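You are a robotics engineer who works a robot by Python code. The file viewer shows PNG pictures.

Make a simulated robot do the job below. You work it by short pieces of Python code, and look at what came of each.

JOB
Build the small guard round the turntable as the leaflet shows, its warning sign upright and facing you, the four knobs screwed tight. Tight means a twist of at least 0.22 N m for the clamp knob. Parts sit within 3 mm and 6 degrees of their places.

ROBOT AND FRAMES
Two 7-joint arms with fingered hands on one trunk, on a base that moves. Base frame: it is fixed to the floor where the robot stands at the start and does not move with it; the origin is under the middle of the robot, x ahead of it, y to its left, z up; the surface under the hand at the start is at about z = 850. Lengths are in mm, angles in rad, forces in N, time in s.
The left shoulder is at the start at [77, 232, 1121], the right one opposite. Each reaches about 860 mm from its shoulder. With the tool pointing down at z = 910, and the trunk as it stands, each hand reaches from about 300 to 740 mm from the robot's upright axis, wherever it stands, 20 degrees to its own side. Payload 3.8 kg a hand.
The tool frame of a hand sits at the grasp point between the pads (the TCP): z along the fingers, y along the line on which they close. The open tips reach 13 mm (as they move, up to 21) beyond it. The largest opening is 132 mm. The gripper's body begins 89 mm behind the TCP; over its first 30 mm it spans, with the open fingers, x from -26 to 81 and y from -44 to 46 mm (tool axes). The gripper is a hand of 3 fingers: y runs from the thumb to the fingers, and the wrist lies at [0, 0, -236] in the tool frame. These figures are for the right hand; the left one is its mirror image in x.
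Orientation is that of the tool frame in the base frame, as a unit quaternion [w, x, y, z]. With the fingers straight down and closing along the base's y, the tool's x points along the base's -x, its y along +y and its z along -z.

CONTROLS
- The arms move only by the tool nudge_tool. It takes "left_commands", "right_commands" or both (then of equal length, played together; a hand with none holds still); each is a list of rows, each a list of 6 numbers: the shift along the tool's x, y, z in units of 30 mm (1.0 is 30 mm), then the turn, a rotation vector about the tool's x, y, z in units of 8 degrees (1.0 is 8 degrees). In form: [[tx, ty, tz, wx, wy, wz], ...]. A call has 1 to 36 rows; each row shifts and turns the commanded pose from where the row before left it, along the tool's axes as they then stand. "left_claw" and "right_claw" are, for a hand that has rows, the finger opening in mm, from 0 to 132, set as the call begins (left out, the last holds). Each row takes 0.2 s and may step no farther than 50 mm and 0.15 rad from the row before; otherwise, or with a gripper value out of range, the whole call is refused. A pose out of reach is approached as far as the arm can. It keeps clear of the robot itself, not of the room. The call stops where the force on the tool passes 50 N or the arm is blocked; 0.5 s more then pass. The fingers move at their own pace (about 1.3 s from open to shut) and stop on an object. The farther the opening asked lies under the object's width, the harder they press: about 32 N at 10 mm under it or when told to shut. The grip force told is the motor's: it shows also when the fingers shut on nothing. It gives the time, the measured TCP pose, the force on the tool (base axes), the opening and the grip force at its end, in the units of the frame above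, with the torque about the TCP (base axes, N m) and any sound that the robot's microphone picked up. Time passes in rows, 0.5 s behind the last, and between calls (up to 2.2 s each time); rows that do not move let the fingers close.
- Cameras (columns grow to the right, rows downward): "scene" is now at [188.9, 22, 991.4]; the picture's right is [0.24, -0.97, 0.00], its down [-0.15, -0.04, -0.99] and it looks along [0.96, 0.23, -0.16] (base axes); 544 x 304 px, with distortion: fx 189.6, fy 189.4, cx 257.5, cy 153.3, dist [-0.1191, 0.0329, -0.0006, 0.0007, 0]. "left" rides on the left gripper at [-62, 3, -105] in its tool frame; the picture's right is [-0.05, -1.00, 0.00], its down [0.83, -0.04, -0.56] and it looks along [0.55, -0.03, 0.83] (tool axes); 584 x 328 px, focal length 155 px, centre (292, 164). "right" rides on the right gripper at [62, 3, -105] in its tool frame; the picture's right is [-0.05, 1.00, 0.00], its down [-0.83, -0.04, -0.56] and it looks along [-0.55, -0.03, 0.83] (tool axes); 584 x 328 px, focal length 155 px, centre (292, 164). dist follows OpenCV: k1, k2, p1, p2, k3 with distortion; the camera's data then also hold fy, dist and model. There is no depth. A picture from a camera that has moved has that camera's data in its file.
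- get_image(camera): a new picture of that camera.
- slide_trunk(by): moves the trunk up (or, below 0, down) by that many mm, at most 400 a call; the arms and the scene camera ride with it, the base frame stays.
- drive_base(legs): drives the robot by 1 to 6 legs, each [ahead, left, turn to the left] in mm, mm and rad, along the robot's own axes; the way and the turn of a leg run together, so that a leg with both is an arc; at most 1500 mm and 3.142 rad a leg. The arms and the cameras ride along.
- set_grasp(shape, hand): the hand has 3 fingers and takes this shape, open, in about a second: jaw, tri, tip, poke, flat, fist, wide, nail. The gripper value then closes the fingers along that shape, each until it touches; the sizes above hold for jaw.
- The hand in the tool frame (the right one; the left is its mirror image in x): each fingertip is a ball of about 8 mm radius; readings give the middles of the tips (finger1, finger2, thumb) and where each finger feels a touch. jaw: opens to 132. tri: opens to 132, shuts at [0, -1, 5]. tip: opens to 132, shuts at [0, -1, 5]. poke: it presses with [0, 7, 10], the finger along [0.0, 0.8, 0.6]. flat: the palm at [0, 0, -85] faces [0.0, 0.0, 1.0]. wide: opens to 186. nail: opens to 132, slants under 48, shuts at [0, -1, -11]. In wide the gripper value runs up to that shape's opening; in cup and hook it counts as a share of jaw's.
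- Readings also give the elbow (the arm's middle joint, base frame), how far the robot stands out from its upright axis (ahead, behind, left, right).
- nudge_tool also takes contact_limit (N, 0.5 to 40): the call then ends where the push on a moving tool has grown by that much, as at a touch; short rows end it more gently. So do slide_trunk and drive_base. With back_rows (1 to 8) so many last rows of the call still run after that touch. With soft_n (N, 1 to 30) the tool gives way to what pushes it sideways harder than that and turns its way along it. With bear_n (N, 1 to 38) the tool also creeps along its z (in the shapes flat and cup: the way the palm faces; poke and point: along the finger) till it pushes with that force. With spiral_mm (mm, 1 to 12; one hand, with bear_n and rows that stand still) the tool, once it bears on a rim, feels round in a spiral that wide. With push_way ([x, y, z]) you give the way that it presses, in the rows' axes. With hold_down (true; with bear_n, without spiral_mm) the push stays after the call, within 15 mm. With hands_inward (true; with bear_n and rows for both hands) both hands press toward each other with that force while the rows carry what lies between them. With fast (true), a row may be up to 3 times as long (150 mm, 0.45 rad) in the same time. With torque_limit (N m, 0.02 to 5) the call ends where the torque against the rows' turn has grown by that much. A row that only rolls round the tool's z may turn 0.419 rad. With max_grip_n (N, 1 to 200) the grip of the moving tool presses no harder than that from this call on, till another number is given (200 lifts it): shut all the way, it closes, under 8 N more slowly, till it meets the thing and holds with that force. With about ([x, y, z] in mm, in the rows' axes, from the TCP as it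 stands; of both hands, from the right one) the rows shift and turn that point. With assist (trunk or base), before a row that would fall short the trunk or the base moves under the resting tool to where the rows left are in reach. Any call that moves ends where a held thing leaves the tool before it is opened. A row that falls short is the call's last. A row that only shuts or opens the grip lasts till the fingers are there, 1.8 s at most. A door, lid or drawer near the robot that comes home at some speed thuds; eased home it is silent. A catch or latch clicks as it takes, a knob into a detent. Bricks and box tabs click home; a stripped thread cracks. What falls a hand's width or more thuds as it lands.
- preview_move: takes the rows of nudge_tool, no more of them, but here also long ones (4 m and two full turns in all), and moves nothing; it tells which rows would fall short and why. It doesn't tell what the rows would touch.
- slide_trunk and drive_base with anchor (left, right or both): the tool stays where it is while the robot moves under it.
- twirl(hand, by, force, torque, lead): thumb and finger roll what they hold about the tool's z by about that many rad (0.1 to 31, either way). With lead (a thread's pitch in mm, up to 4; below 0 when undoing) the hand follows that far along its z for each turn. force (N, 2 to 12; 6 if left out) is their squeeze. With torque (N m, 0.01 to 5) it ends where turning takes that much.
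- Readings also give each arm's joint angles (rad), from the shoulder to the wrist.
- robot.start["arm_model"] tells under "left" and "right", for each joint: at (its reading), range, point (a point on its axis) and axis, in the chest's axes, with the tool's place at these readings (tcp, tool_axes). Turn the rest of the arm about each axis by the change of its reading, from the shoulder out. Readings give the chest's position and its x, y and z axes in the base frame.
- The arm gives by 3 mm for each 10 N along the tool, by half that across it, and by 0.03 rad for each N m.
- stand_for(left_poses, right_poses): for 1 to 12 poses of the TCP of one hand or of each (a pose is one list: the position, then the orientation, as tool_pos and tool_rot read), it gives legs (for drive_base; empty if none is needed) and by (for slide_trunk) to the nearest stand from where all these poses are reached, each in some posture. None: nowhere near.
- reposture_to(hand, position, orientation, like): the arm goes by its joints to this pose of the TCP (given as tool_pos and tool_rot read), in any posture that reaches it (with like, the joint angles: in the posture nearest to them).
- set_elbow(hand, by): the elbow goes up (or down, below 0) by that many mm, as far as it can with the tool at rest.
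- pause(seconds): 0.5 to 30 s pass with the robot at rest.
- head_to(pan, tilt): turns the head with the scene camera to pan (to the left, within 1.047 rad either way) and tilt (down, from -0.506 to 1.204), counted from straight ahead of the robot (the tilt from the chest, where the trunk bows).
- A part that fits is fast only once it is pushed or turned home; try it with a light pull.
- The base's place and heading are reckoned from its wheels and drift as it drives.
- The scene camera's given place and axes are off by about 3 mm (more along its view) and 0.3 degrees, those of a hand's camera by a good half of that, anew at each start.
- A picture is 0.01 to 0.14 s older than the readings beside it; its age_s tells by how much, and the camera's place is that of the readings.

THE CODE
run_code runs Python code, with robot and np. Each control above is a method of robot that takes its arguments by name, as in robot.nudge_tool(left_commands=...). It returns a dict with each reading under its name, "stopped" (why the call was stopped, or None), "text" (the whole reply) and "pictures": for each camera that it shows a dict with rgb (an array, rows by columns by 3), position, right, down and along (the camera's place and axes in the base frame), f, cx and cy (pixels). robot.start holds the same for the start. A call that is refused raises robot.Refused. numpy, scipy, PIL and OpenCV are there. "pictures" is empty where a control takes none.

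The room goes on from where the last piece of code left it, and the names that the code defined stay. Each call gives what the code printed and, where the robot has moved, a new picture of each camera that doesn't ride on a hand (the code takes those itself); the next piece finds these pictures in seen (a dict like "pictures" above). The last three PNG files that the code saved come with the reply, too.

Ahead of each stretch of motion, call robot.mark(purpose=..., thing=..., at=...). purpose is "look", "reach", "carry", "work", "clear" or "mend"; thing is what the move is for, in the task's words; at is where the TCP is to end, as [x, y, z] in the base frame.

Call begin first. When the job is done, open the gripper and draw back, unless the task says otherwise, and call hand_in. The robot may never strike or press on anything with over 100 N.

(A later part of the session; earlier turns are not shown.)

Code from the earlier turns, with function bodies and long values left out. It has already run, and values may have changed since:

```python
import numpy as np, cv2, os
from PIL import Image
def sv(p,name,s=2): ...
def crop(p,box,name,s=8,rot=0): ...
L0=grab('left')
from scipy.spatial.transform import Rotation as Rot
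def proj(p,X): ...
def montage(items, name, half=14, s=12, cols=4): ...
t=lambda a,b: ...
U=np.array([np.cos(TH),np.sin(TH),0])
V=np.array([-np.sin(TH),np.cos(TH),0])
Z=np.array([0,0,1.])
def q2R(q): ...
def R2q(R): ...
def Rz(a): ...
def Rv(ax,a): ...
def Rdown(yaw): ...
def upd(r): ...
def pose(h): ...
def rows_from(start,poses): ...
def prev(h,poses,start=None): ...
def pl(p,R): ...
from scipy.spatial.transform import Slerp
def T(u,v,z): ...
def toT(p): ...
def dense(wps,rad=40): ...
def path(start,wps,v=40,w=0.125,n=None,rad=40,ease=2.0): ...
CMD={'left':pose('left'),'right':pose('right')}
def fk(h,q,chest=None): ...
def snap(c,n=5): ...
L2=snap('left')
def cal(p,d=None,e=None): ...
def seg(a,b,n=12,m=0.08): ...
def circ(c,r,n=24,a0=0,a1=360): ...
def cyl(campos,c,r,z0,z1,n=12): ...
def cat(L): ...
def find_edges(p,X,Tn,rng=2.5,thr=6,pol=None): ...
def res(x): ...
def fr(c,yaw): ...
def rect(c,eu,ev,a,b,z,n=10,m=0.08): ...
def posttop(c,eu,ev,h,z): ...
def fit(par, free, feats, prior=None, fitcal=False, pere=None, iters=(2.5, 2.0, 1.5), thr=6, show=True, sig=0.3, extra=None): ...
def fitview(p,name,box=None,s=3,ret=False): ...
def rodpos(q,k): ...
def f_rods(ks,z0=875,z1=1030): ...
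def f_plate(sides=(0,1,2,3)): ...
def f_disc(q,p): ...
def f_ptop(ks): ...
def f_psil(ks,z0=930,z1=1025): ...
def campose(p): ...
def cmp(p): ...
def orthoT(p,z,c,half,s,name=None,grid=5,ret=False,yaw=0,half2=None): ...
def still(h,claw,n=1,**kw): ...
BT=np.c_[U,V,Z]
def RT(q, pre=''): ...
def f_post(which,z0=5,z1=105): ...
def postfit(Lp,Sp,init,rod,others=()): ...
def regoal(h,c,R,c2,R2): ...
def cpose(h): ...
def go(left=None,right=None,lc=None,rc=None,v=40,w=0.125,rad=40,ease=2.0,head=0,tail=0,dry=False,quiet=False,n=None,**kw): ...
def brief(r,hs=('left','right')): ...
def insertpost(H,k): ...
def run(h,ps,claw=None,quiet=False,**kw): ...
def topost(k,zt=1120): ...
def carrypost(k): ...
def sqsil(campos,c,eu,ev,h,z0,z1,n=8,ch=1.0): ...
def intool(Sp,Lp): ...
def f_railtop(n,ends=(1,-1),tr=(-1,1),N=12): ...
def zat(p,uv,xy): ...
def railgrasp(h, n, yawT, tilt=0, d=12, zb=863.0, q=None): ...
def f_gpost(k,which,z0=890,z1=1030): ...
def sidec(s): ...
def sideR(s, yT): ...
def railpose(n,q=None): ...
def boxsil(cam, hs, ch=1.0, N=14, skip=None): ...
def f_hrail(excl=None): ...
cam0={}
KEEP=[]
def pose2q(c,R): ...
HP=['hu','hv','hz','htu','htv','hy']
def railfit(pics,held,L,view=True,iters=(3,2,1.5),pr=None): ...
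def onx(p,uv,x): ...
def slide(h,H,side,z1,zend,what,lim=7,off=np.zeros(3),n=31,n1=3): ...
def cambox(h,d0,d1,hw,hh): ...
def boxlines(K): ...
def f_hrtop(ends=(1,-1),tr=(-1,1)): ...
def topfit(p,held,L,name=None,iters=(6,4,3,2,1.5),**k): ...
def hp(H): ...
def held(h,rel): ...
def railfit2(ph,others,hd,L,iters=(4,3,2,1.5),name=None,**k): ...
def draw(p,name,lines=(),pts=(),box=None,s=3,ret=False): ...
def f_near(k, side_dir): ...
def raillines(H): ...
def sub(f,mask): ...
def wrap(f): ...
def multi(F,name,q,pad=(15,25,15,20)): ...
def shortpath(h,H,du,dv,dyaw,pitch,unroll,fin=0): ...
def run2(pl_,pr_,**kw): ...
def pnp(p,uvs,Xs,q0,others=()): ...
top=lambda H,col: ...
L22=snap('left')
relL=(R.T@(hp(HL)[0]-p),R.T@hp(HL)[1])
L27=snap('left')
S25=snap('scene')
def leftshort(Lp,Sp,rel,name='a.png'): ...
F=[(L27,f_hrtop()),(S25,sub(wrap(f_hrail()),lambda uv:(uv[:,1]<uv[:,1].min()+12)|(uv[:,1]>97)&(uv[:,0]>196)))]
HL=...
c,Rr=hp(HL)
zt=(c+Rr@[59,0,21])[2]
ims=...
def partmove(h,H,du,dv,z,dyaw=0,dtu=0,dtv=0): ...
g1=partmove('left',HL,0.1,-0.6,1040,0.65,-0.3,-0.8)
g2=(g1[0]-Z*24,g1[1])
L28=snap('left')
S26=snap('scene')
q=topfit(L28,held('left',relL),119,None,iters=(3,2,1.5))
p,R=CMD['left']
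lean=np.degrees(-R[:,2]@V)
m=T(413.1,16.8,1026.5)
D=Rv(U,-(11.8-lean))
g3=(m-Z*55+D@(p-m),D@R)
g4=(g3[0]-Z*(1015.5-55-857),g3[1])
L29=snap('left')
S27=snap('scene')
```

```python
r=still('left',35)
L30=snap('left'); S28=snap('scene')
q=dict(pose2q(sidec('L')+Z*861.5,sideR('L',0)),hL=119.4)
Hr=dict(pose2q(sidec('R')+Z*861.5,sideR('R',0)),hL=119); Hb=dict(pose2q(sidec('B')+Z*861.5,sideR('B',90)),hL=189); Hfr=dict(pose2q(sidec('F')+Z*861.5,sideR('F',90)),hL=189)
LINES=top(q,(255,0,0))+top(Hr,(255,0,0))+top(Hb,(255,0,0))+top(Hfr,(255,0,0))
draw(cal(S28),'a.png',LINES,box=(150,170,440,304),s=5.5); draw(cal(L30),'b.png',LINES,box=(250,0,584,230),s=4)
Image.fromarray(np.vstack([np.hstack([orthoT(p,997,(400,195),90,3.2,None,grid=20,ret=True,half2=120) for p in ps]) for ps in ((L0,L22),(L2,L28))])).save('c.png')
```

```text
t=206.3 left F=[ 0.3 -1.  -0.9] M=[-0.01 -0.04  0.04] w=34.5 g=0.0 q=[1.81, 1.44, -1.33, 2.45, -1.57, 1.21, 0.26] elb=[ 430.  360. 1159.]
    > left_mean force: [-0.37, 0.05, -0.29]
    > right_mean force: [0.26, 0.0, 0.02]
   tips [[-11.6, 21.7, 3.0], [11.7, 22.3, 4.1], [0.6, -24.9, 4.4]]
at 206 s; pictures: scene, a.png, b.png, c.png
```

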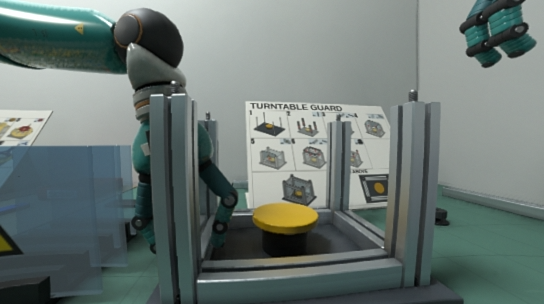

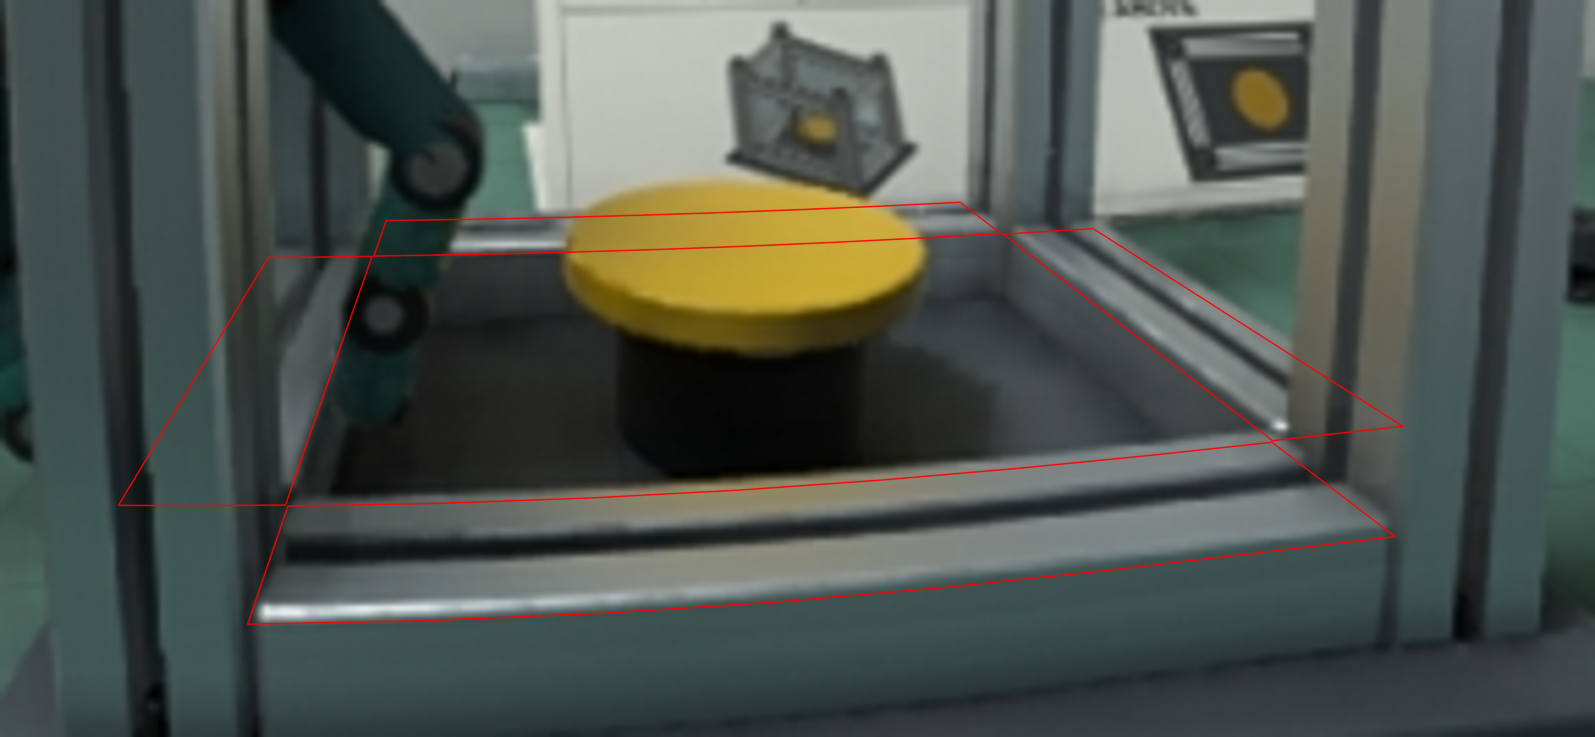

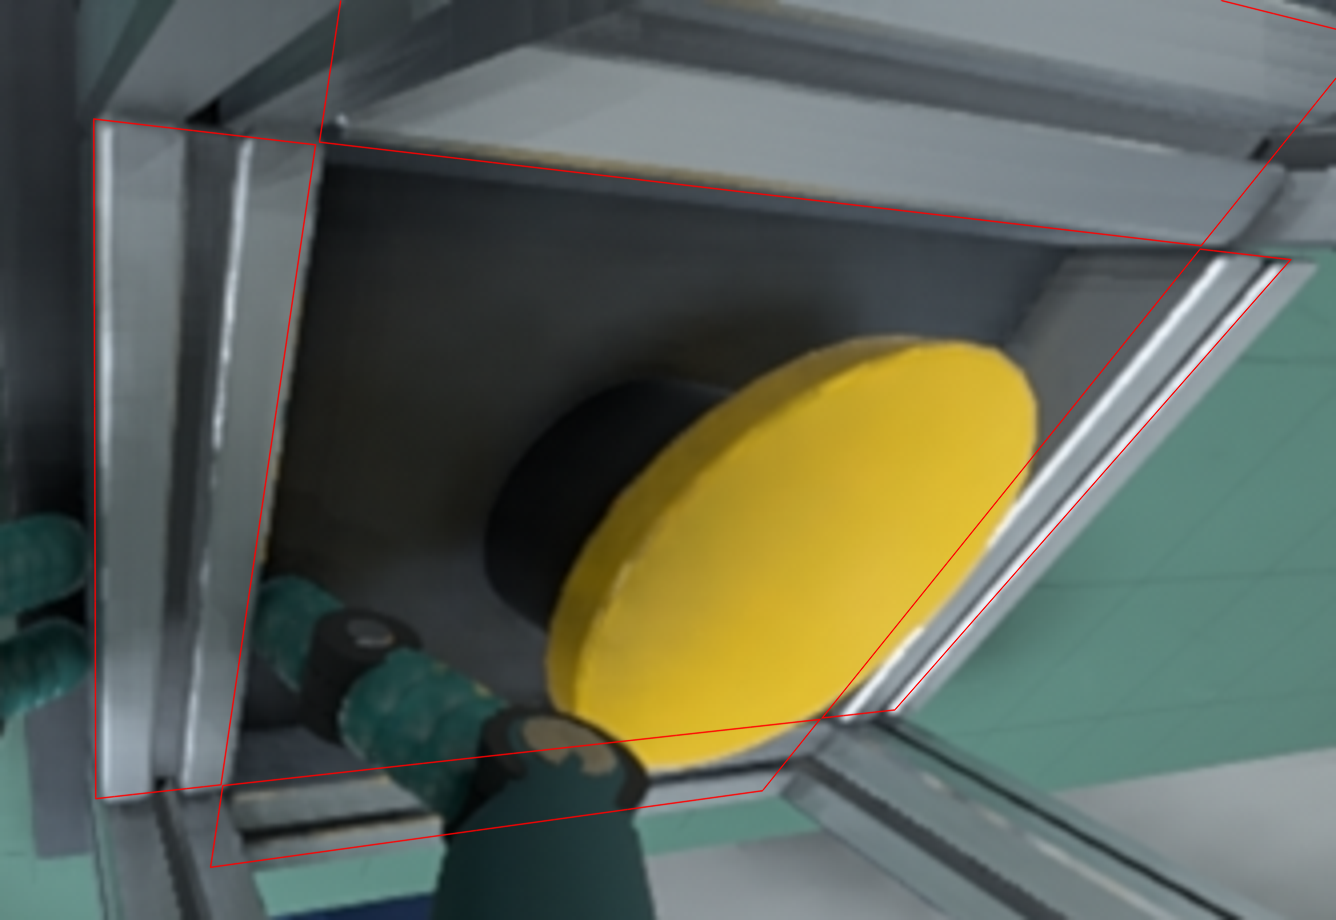

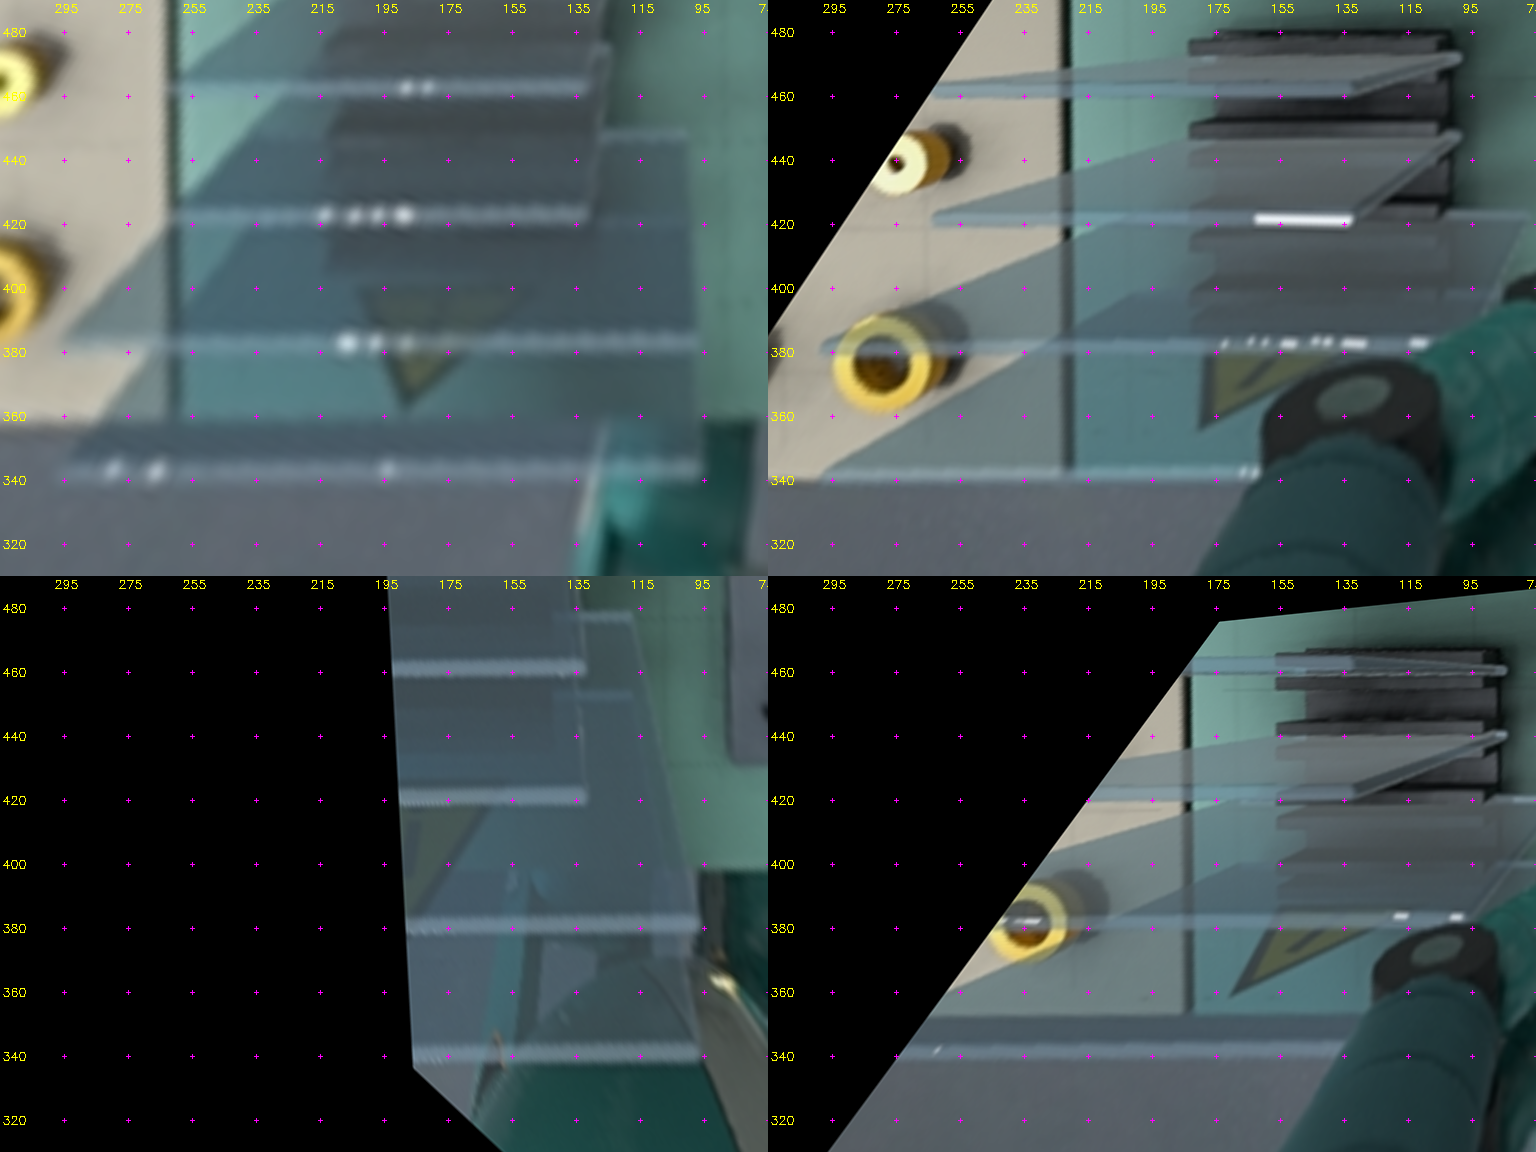

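```python
PAN={4:(462.0,197.5,133),3:(422.0,197.5,133),2:(382.3,197.5,203),1:(342.3,197.5,203)}
Rk=Rdown(111.5)
p,R=CMD['left']
pre=T(462,197.5,1025)
wl=[(p+Z*(1095-p[2]),R,30),(T(445,130,1095),Rdown(70),50),(pre+Z*30,Rk,20),(pre,Rk)]
assert go(left=wl,dry=True)
robot.mark(purpose="reach",thing="short panel",at=T(462,197.5,987).tolist())
r=go(left=[(p+Z*45,R)],v=20,ease=1)
r=go(left=wl,lc=24)
L31=snap('left'); S29=snap('scene'); sv(L31,'a.png',2); orthoT(L31,997,(440,197.5),70,6,'b.png',grid=10,half2=110)
```

```text
21 rows: every row is in reach
 left at [398.3  18.5 927.1]  (goal-at [-0.2 -0.1 -0.5], rot [0.06 0.53 0.24])
  t=207.6 left F=[-0.1  0.3  0.5] M=[0.03 0.01 0.02] w=33.8 g=0.0 q=[1.9, 1.48, -1.25, 2.44, -1.41, 1.28, 0.22] elb=[ 424.  366. 1180.]
 left at [ 462.8  196.7 1024.3]  (goal-at [-0.8  0.8  0.7], rot [0.34 0.47 0.38])
  t=212.1 left F=[ 0.3 -0.   0.2] M=[ 0.01 -0.    0.05] w=23.6 g=0.0 q=[2.07, 1.92, -1.26, 2.19, -1.13, 1.7, 1.15] elb=[ 317.  452. 1206.]
at 212 s; pictures: scene, a.png, b.png
```

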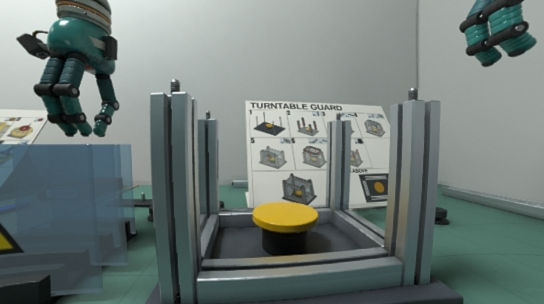

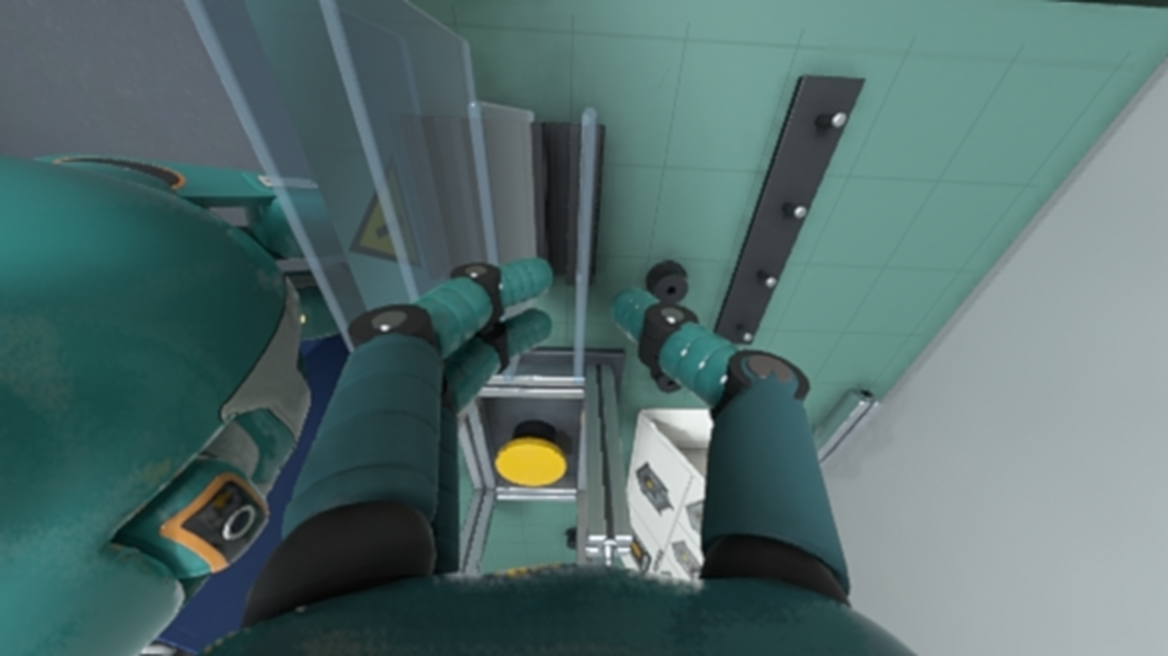

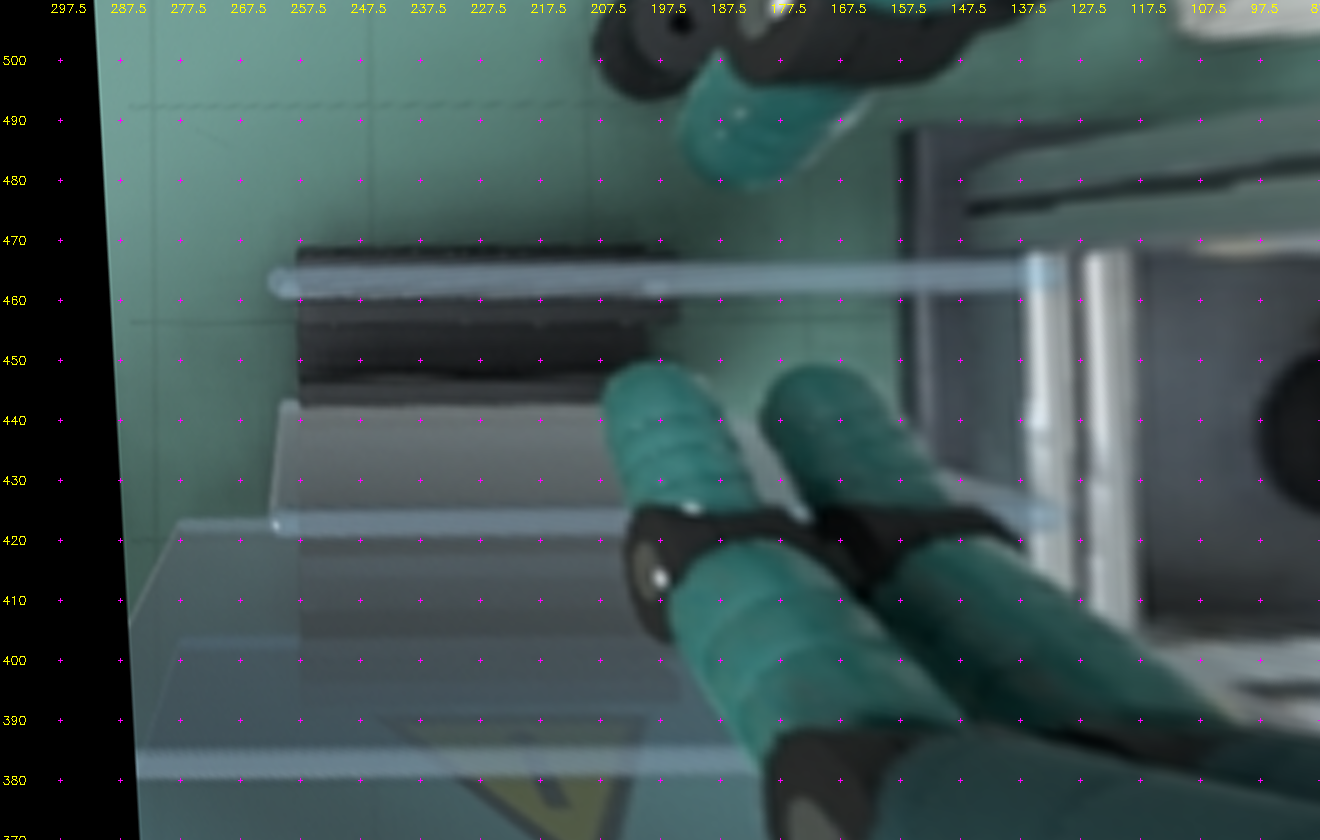

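```python
def pickpanel(u,v,yaw,what):
    Rk=Rdown(21.2+90+yaw); g=(T(u,v,988.5)+Rk[:,1]*0.3,Rk)
    robot.mark(purpose="reach",thing=what,at=g[0].tolist())
    r=go(left=[(g[0]+Z*18,Rk,5),g],lc=15,v=6,ease=1.5,contact_limit=5)
    assert not r['stopped']
    r=still('left',0)
    return snap('left')
L32=pickpanel(463.6,196.9,0.55,'short panel'); sv(L32,'a.png',2)
p,R=CMD['left']; relP=(R.T@(T(463.6,196.9,856)-p),R.T@BT@Rz(90.55))
```

```text
left at [462.3 197.9 988.6]  (goal-at [ 1.  -1.  -0.1], rot [0.29 0.33 0.28])
  t=214.1 left F=[ 0.5  0.4 -0.3] M=[ 0.02 -0.04  0.01] w=14.3 g=0.1 q=[2.0, 1.93, -1.3, 2.25, -1.19, 1.6, 1.16] elb=[ 313.  456. 1204.]
  t=215.2 left F=[-0.4  0.1  0. ] M=[-0.    0.02 -0.01] w=2.2 g=31.7 q=[2.0, 1.93, -1.3, 2.25, -1.19, 1.6, 1.16] elb=[ 313.  456. 1204.]
    > left_mean force: [0.07, 0.01, 0.55]
    > left_touch: [[-12.0, 2.9, 4.5], [12.2, 3.2, 4.8], [0.3, -2.4, 3.1]]
    > right_mean force: [-0.11, 0.24, 0.15]
   tips [[-12.2, 7.9, 4.4], [11.6, 8.2, 5.4], [-0.3, -6.3, 3.0]]
at 215 s; pictures: scene, a.png
```

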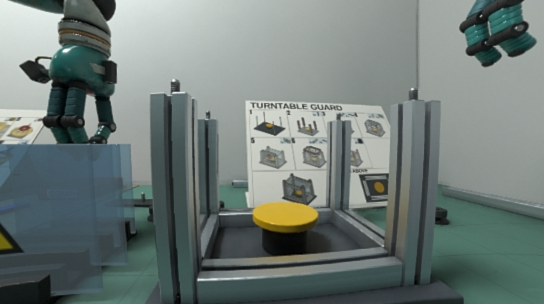

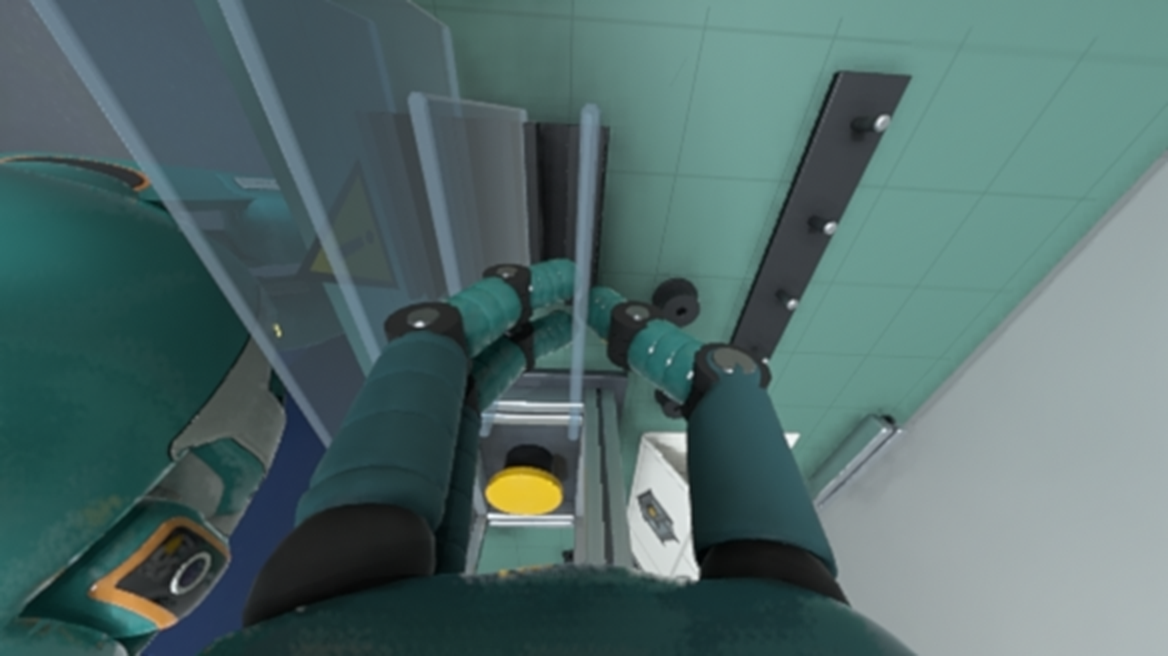

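```python
def carrypanel(side,yT,what,zh=1045):
    p,R=CMD['left']; c,Rp_=p+R@relP[0],R@relP[1]
    hov=regoal('left',c,Rp_,sidec(side)+Z*zh,sideR(side,yT))
    d=p-hov[0]; d[2]=0; d/=np.linalg.norm(d)
    wl=[(p+Z*(1212-p[2]),R,55),(hov[0]+d*40+Z*(1212-hov[0][2]),hov[1],25),hov]
    assert go(left=wl,dry=True)
    robot.mark(purpose="carry",thing=what,at=hov[0].tolist())
    r=go(left=wl,ease=3,v=36,w=0.11)
    return snap('left'),snap('scene')
L33,S30=carrypanel('R',0,'right panel')
def panlines(c,R,L,Hh=141.5):
    K=np.array([c+R@[a*L/2,0,z] for a,z in((-1,0),(1,0),(1,Hh),(-1,Hh),(-1,0))]); return [K]
hd=held('left',relP)
draw(cal(L33),'a.png',panlines(*hd,132),box=(200,0,400,260),s=4); draw(cal(S30),'b.png',panlines(*hd,132),box=(300,0,460,140),s=7)
```

```text
22 rows: left hand would fall short: row 6, 7 (row 6: joint 1, 6 at its end (1 is at the shoulder); short by 11.0 mm and 0.0 rad; another posture of the arm reaches the last pose; with assist the robot looks for a place from which the rows are in reach)
Traceback (most recent call last):
  File "code70", line 10, in <module>
    L33,S30=carrypanel('R',0,'right panel')
            ~~~~~~~~~~^^^^^^^^^^^^^^^^^^^^^
  File "code70", line 6, in carrypanel
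    assert go(left=wl,dry=True)
           ~~^^^^^^^^^^^^^^^^^^
AssertionError
at 215 s; pictures: scene
```

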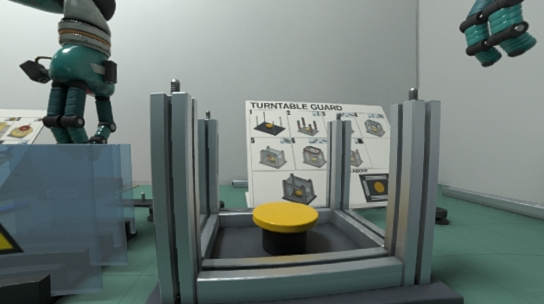

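```python
p,R=CMD['left']; c,Rp_=p+R@relP[0],R@relP[1]
hov=regoal('left',c,Rp_,sidec('R')+Z*1045,sideR('R',0))
for zt,z1 in ((1195,1150),(1200,1150),(1195,1170)):
    wl=[(p+Z*(z1-p[2]),R,30),(T(455,135,zt),Rz(-15)@R,25),(hov[0]+V*40+Z*(zt-hov[0][2]),hov[1],25),hov]
    print(zt,z1); go(left=wl,dry=True,ease=3,v=36,w=0.11)
```

```text
1195 1150
24 rows: every row is in reach
1200 1150
24 rows: every row is in reach
1195 1170
24 rows: every row is in reach
at 215 s; pictures: scene
```

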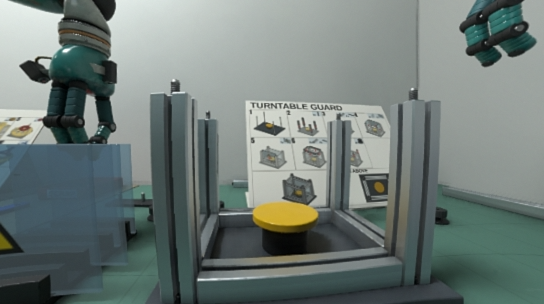

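```python
def carrypanel(side,yT,what,zh=1045,zt=1200,vmid=135):
    p,R=CMD['left']; c,Rp_=p+R@relP[0],R@relP[1]
    hov=regoal('left',c,Rp_,sidec(side)+Z*zh,sideR(side,yT)); pT=toT(p); hT=toT(hov[0])
    f=0.17; Rm=Slerp([0,1],Rot.from_matrix([R,hov[1]]))(f).as_matrix()
    wl=[(p+Z*(1160-p[2]),R,30),(T(pT[0]+(hT[0]-pT[0])*f,vmid,zt),Rm,20),(hov[0]+V*30+Z*(zt-hov[0][2]),hov[1],20),hov]
    assert go(left=wl,dry=True,ease=3,v=36,w=0.11)
    robot.mark(purpose="carry",thing=what,at=hov[0].tolist())
    r=go(left=wl,ease=3,v=36,w=0.11)
    return snap('left'),snap('scene')
L33,S30=carrypanel('R',0,'right panel')
def panlines(c,R,L,Hh=141.5):
    K=np.array([c+R@[a*L/2,0,z] for a,z in((-1,0),(1,0),(1,Hh),(-1,Hh),(-1,0))]); return [K]
hd=held('left',relP)
draw(cal(L33),'a.png',panlines(*hd,132),box=(200,0,400,260),s=4); draw(cal(S30),'b.png',panlines(*hd,132),box=(300,0,460,140),s=7)
```

```text
24 rows: every row is in reach
 left at [ 415.2 -203.  1177.9]  (goal-at [ 0.2  1.  -0.2], rot [0.32 0.23 0.05])
  t=220.7 left F=[-0.  -1.2 -1. ] M=[-0.02 -0.   -0.03] w=2.2 g=31.7 q=[2.63, 0.6, -1.43, 1.15, -0.96, 1.84, -0.0] elb=[ 387.   81. 1318.]
    > left_touch: [[-12.6, 3.7, 4.0], [11.7, 2.9, 3.7], [0.3, -1.3, 2.3]]
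at 221 s; pictures: scene, a.png, b.png
```

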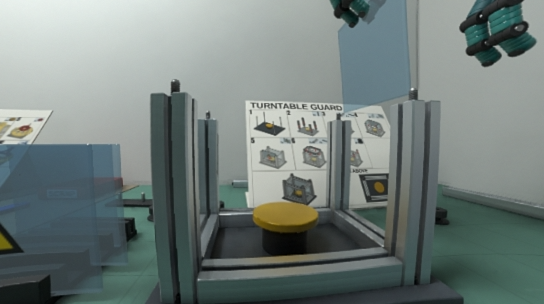

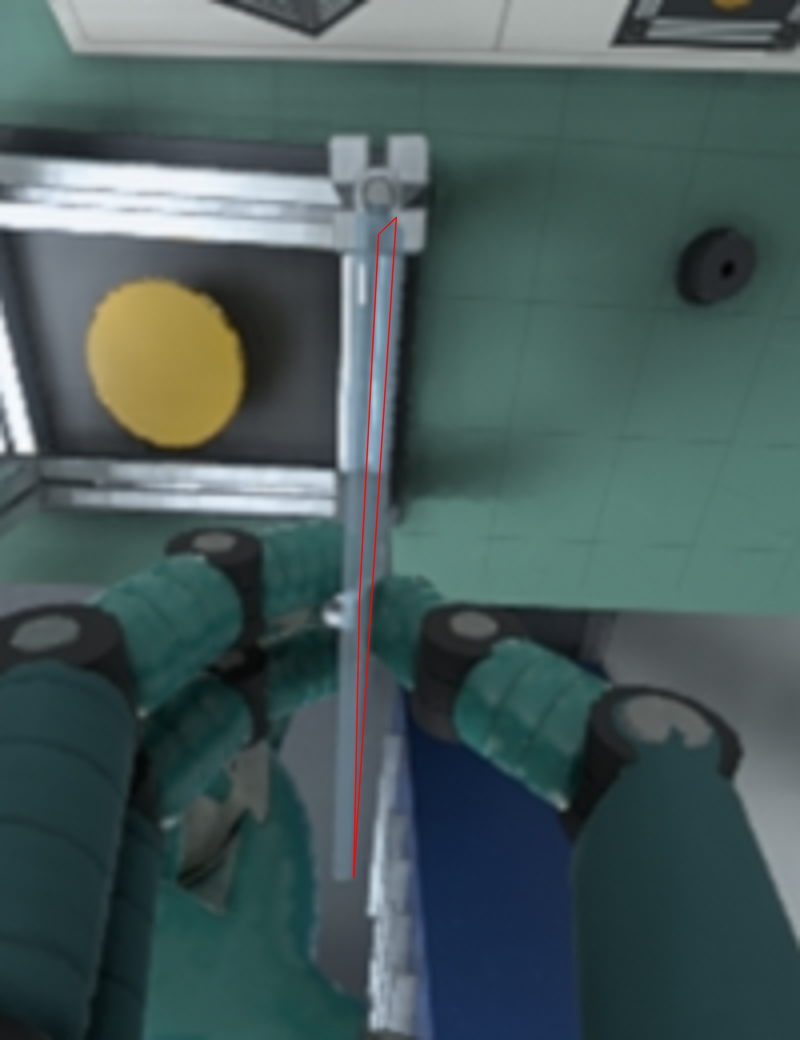

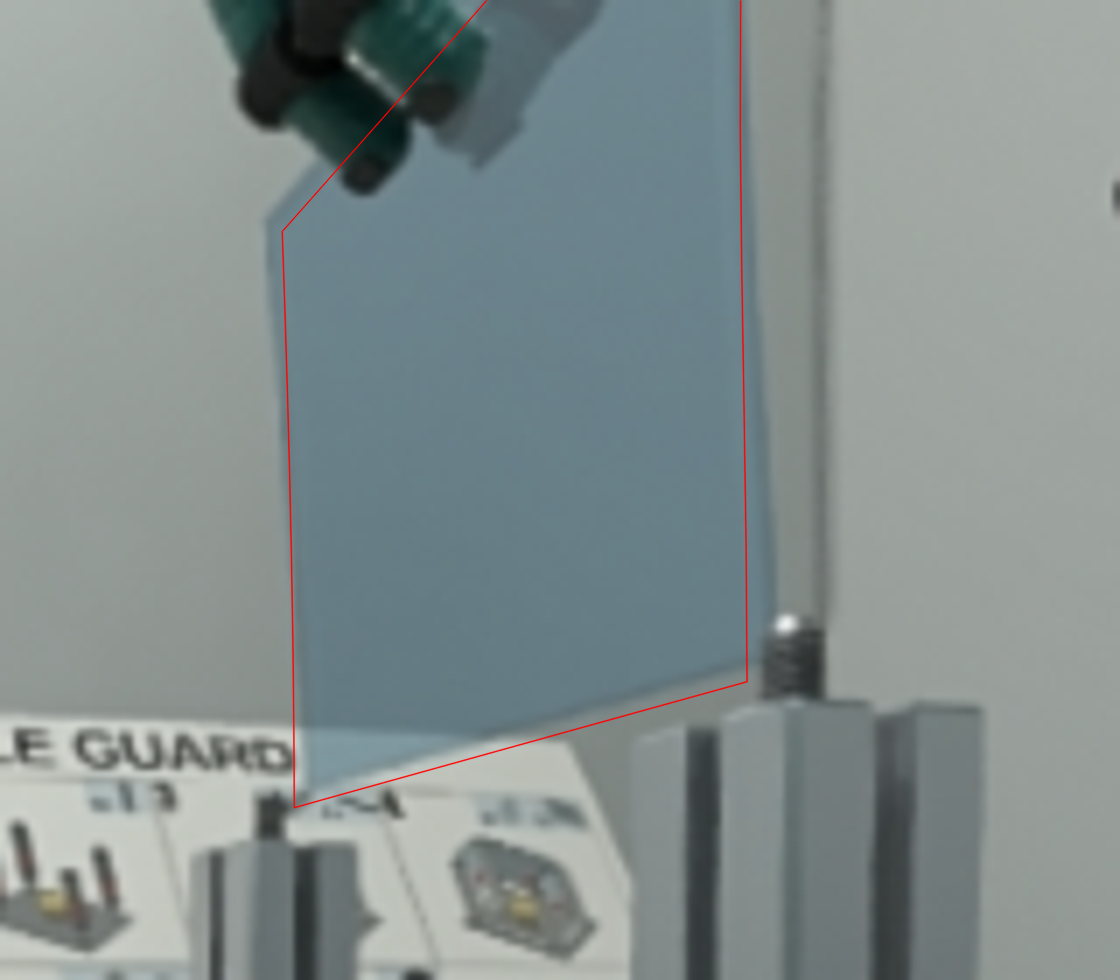

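```python
def f_psil_(N=14):
    def f(q,p):
        R=RT(q,'h'); c=T(q['hu'],q['hv'],q['hz'])+R[:,2]*q['hH']/2; cam=cam0.setdefault(id(f),R.T@(p['position']-c)); hs=np.array([q['hL']/2,2.0,q['hH']/2])
        L=[s_ for s_ in boxsil(cam,hs,ch=0.4,N=N) if len(s_[0])==N]
        X,Tn=cat(L); X=X*0+X
        return X@R.T+c,Tn@R.T
    KEEP.append(f); return f
def f_ptopedge(N=16):
    def f(q,p):
        R=RT(q,'h'); c=T(q['hu'],q['hv'],q['hz'])+R[:,2]*(q['hH']-0.3); L=min(q['hL']/2-4,78)
        Lf=q['hL']/2-4; d=np.sign((p['position']-c)@R[:,0])
        return cat([seg(c+R[:,0]*d*L+R[:,1]*s_*q['hw'],c-R[:,0]*d*Lf+R[:,1]*s_*q['hw'],N,0) for s_ in (1,-1)]+[seg(c-R[:,0]*d*(q['hL']/2-.6)+R[:,1]*.6,c-R[:,0]*d*(q['hL']/2-.6)-R[:,1]*.6,3,0)])
    return f
def panfit(Lp,Sp,q,mask=None,iters=(3,2,1.5,1.2),free=(),name='a.png',thr=3):
    fs=f_psil_(); 
    if mask: fs=sub(fs,mask)
    F=[(Lp,f_ptopedge()),(Sp,fs)]
    q=fit(q,HP+['hw']+list(free),F,prior={'htu':3,'htv':3,'hu':5,'hv':5,'hz':5,'hw':(2.1,.2),'hL':1,'hH':1},iters=iters,thr=thr,pere=[.3,.3,.3,.7,.7,.7]); multi(F,name,q); return q
q=dict(pose2q(*hd),hL=132,hH=141.5,hw=2.1); print(q)
q.update(hv=q['hv']-2.0,htv=1.7,hz=q['hz']+1.5)
HP4=panfit(L33,S30,q,free=('hL','hH'))
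print(toT(sidec('R')))
```

```text
{'hu': np.float64(414.68729199138676), 'hv': np.float64(-204.97303833323917), 'hz': np.float64(1045.2490258373398), 'htu': np.float64(-0.22796073834031266), 'htv': np.float64(0.31525077677151225), 'hy': np.float64(0.2709502643568139), 'hL': 132, 'hH': 141.5, 'hw': 2.1}
hu=416.25(0.87) hv=-210.36(0.59) hz=1048.96(0.42) htu=-0.58(0.18) htv=3.58(0.21) hy=-0.44(0.09) hw=2.03(0.07) hL=133.98(0.56) hH=140.61(0.45)
med|res|px [(32, 0.44), (42, 0.11)]
 e left [-0.21  0.26 -0.1   0.25 -0.01  0.22]
 e scene [ 0.18  0.23  0.19  0.43 -0.35 -0.42]
[ 414.34625291 -203.25004701    0.        ]
at 221 s; pictures: a.png
```

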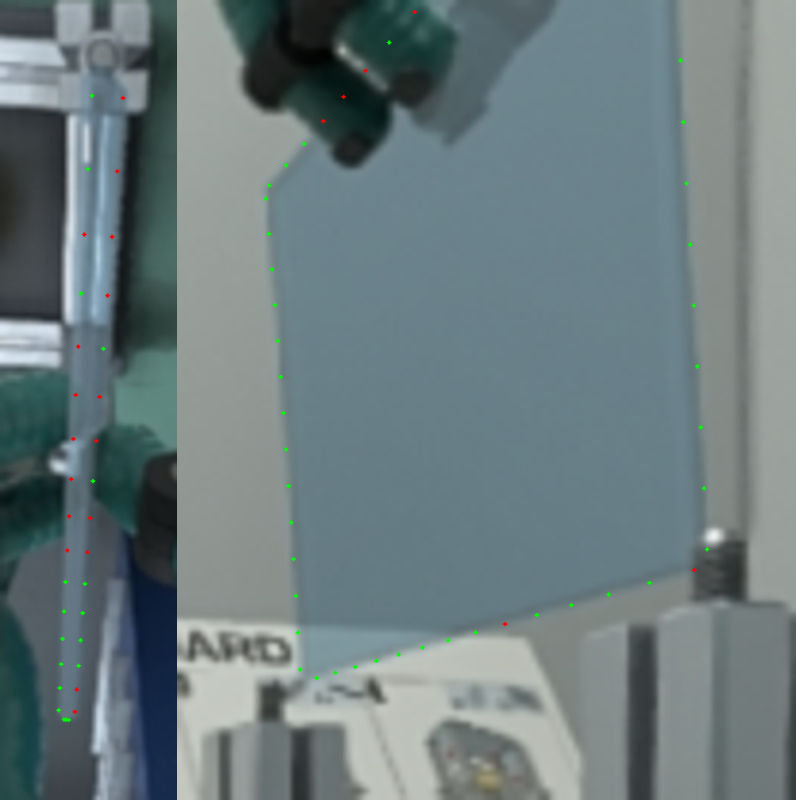

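```python
def panbox(H):
    c,R=hp(H); K=np.array([c+R@[a*H['hL']/2,b*2,z] for z in (0,H['hH']) for a,b in((-1,-1),(-1,1),(1,1),(1,-1))]); B=boxlines(K); return [(B[0],(0,255,0)),B[1]]
q=dict(HP4,hy=0.6,hv=-210.3,htv=3.7,hu=415.5)
F=[(L33,sub(f_ptopedge(24),lambda uv:(uv[:,1]>160)|(uv[:,1]<62))),(S30,f_psil_())]
HP4=fit(q,HP+['hL','hH'],F,prior={'htu':3,'htv':3,'hu':5,'hv':5,'hz':5,'hL':(133,.7),'hH':(141,.7)},iters=(2,1.5,1.2),thr=3,pere=[.3,.3,.3,.7,.7,.7])
a=draw(cal(L33),None,[],box=(270,25,320,235),s=5,ret=True); b=draw(cal(L33),None,panbox(HP4),box=(270,25,320,235),s=5,ret=True); c=draw(cal(S30),None,panbox(HP4),box=(320,0,430,140),s=7.5,ret=True)
Image.fromarray(np.hstack([a,b,c])).save('a.png')
```

```text
hu=416.48(0.80) hv=-210.24(0.58) hz=1049.36(0.42) htu=-0.48(0.18) htv=3.63(0.21) hy=0.23(0.10) hL=132.63(0.49) hH=140.65(0.41)
med|res|px [(31, 0.12), (42, 0.09)]
 e left [ 0.11  0.14 -0.01  0.14 -0.03 -0.05]
 e scene [-0.12  0.09  0.1   0.18  0.3   0.07]
at 221 s; pictures: a.png
```

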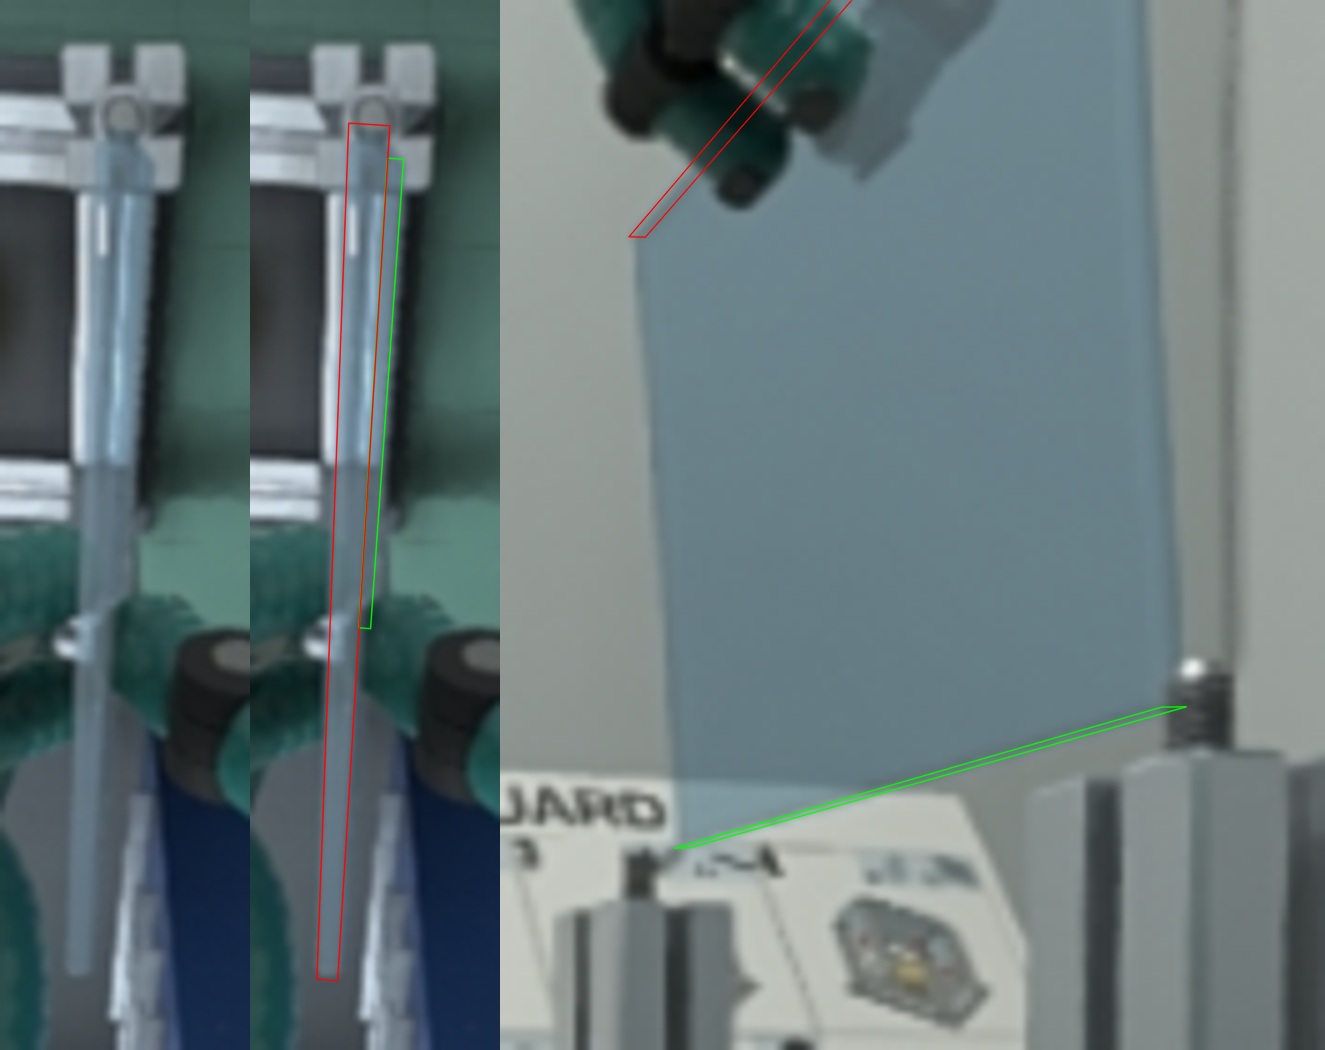

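```python
def alignpanel(H,side,z,off=np.zeros(3)):
    c,Rh=hp(H); Rt=sideR(side,H['hy']); return regoal('left',c,Rh,sidec(side)+off+Z*z,Rt)
def relof(h,H): p,R=cpose(h); c,Rh=hp(H); return (R.T@(c-p),R.T@Rh)
relP=relof('left',HP4)
g=alignpanel(HP4,'R',1041.5)
r=go(left=[g],v=4,w=0.03,ease=1)
def repanfit(H,name='a.png',mask=lambda uv:(uv[:,1]>160)|(uv[:,1]<62),smask=None,iters=(2,1.5,1.2),free=()):
    Lp=snap('left'); Sp=snap('scene'); q=dict(H); q.update(pose2q(*held('left',relP)))
    fs=f_psil_(); fs=sub(fs,smask) if smask else fs
    F=[(Lp,sub(f_ptopedge(24),mask)),(Sp,fs)]
    q=fit(q,HP+list(free),F,prior={'htu':1,'htv':1,'hu':2,'hv':2,'hz':2,'hL':.7,'hH':.7},iters=iters,thr=3,pere=[.3,.3,.3,.7,.7,.7])
    showpan(Lp,Sp,q,name); return q,Lp,Sp
def showpan(Lp,Sp,q,name='a.png'):
    c,R=hp(q); uv=proj(cal(Sp),np.array([c+R@[a*q['hL']/2,0,z] for a in (1,-1) for z in (0,q['hH'])]))
    bx=[max(0,uv[:,0].min()-15),0,min(544,uv[:,0].max()+15),min(304,uv[:,1].max()+20)]; bx=np.round(bx); s_=min(900/(bx[3]-bx[1]),1100/(bx[2]-bx[0]))
    a=draw(cal(Lp),None,[],box=(265,10,320,235),s=4,ret=True); b=draw(cal(Lp),None,panbox(q),box=(265,10,320,235),s=4,ret=True); c=draw(cal(Sp),None,panbox(q)+panlines(c,R,q['hL'],q['hH']),box=bx,s=s_,ret=True)
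    c=np.pad(c,((0,max(0,900-c.shape[0])),(0,0),(0,0)))[:900]
    Image.fromarray(np.hstack([a,b,c])).save(name)
HP4,L34,S31=repanfit(HP4); print(toT(sidec('R')))
```

```text
left at [ 412.6 -203.3 1170.7]  (goal-at [ 1.6 -0.9 -0.5], rot [0.06 0.46 0.27])
  t=221.9 left F=[ 0.3 -0.2 -0.4] M=[ 0.   -0.02  0.01] w=2.0 g=32.1 q=[2.63, 0.55, -1.45, 1.1, -0.96, 1.89, -0.02] elb=[ 381.   61. 1316.]
    > left_touch: [[-11.6, 2.5, 3.9], [11.2, 2.6, 3.6], [-0.1, -1.9, 2.8]]
hu=413.71(0.56) hv=-202.17(0.51) hz=1042.07(0.37) htu=-0.32(0.17) htv=-0.13(0.18) hy=0.36(0.08)
med|res|px [(30, 0.1), (44, 0.11)]
 e left [ 0.15 -0.05  0.06 -0.05 -0.   -0.14]
 e scene [-0.15 -0.08 -0.04 -0.13  0.32  0.22]
[ 414.34625291 -203.25004701    0.        ]
at 222 s; pictures: scene, a.png
```

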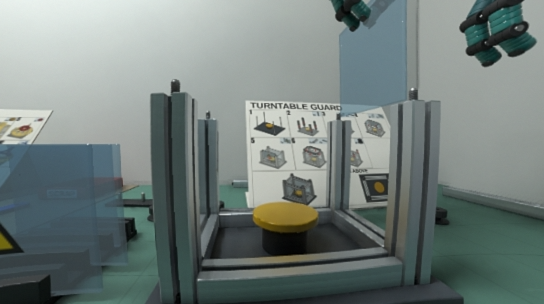

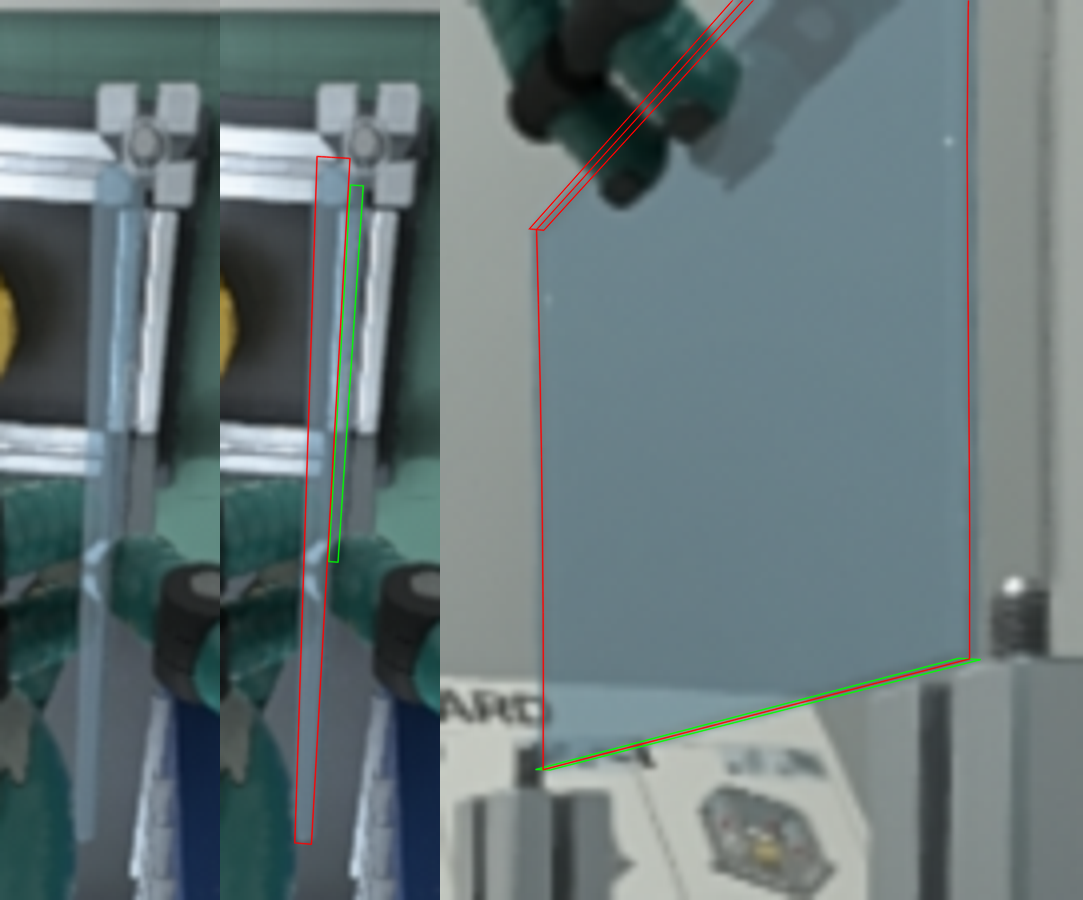

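```python
def slidepanel(H,side,what,off=np.zeros(3),lim=3):
    g1=alignpanel(H,side,1039.5,off); g2=(g1[0]-Z*15,g1[1]); g3=(g1[0]-Z*(1039.5-873),g1[1])
    robot.mark(purpose="carry",thing=what,at=(g3[0]+Z*4).tolist())
    r=run('left',path(CMD['left'],[g1],n=2,ease=.5)+path(g1,[g2],n=5,ease=.5)+path(g2,[g3],n=28,ease=1),contact_limit=lim)
    print('foot z ~',round(1039.5-(g1[0][2]-CMD['left'][0][2]),1)); return g3
g3=slidepanel(HP4,'R','right panel',-V*0.1)
L35=snap('left'); S32=snap('scene'); sv(L35,'a.png',2); crop(S32,(300,80,460,300),'b.png',4)
```

```text
left at [ 414.4 -203.6 1008.9]  (goal-at [-0.5 -0.5 -7.3], rot [-0.01  0.32  0.25])
  t=230.0 left F=[ 0.3 -1.1  0.4] M=[-0.04 -0.03 -0.01] w=2.2 g=31.7 q=[2.39, 0.61, -1.53, 1.47, -1.1, 1.56, 0.14] elb=[ 430.   79. 1252.]
    > left_touch: [[-12.3, 2.6, 3.2], [12.7, 3.3, 3.2], [-0.3, -1.8, 3.8]]
    > stopped in row 35 (left hand): the force on the tool changed by as much as was asked; the commanded pose now lies on the row's line, as far along as the tool got
foot z ~ 880.3
at 230 s; pictures: scene, a.png, b.png
```

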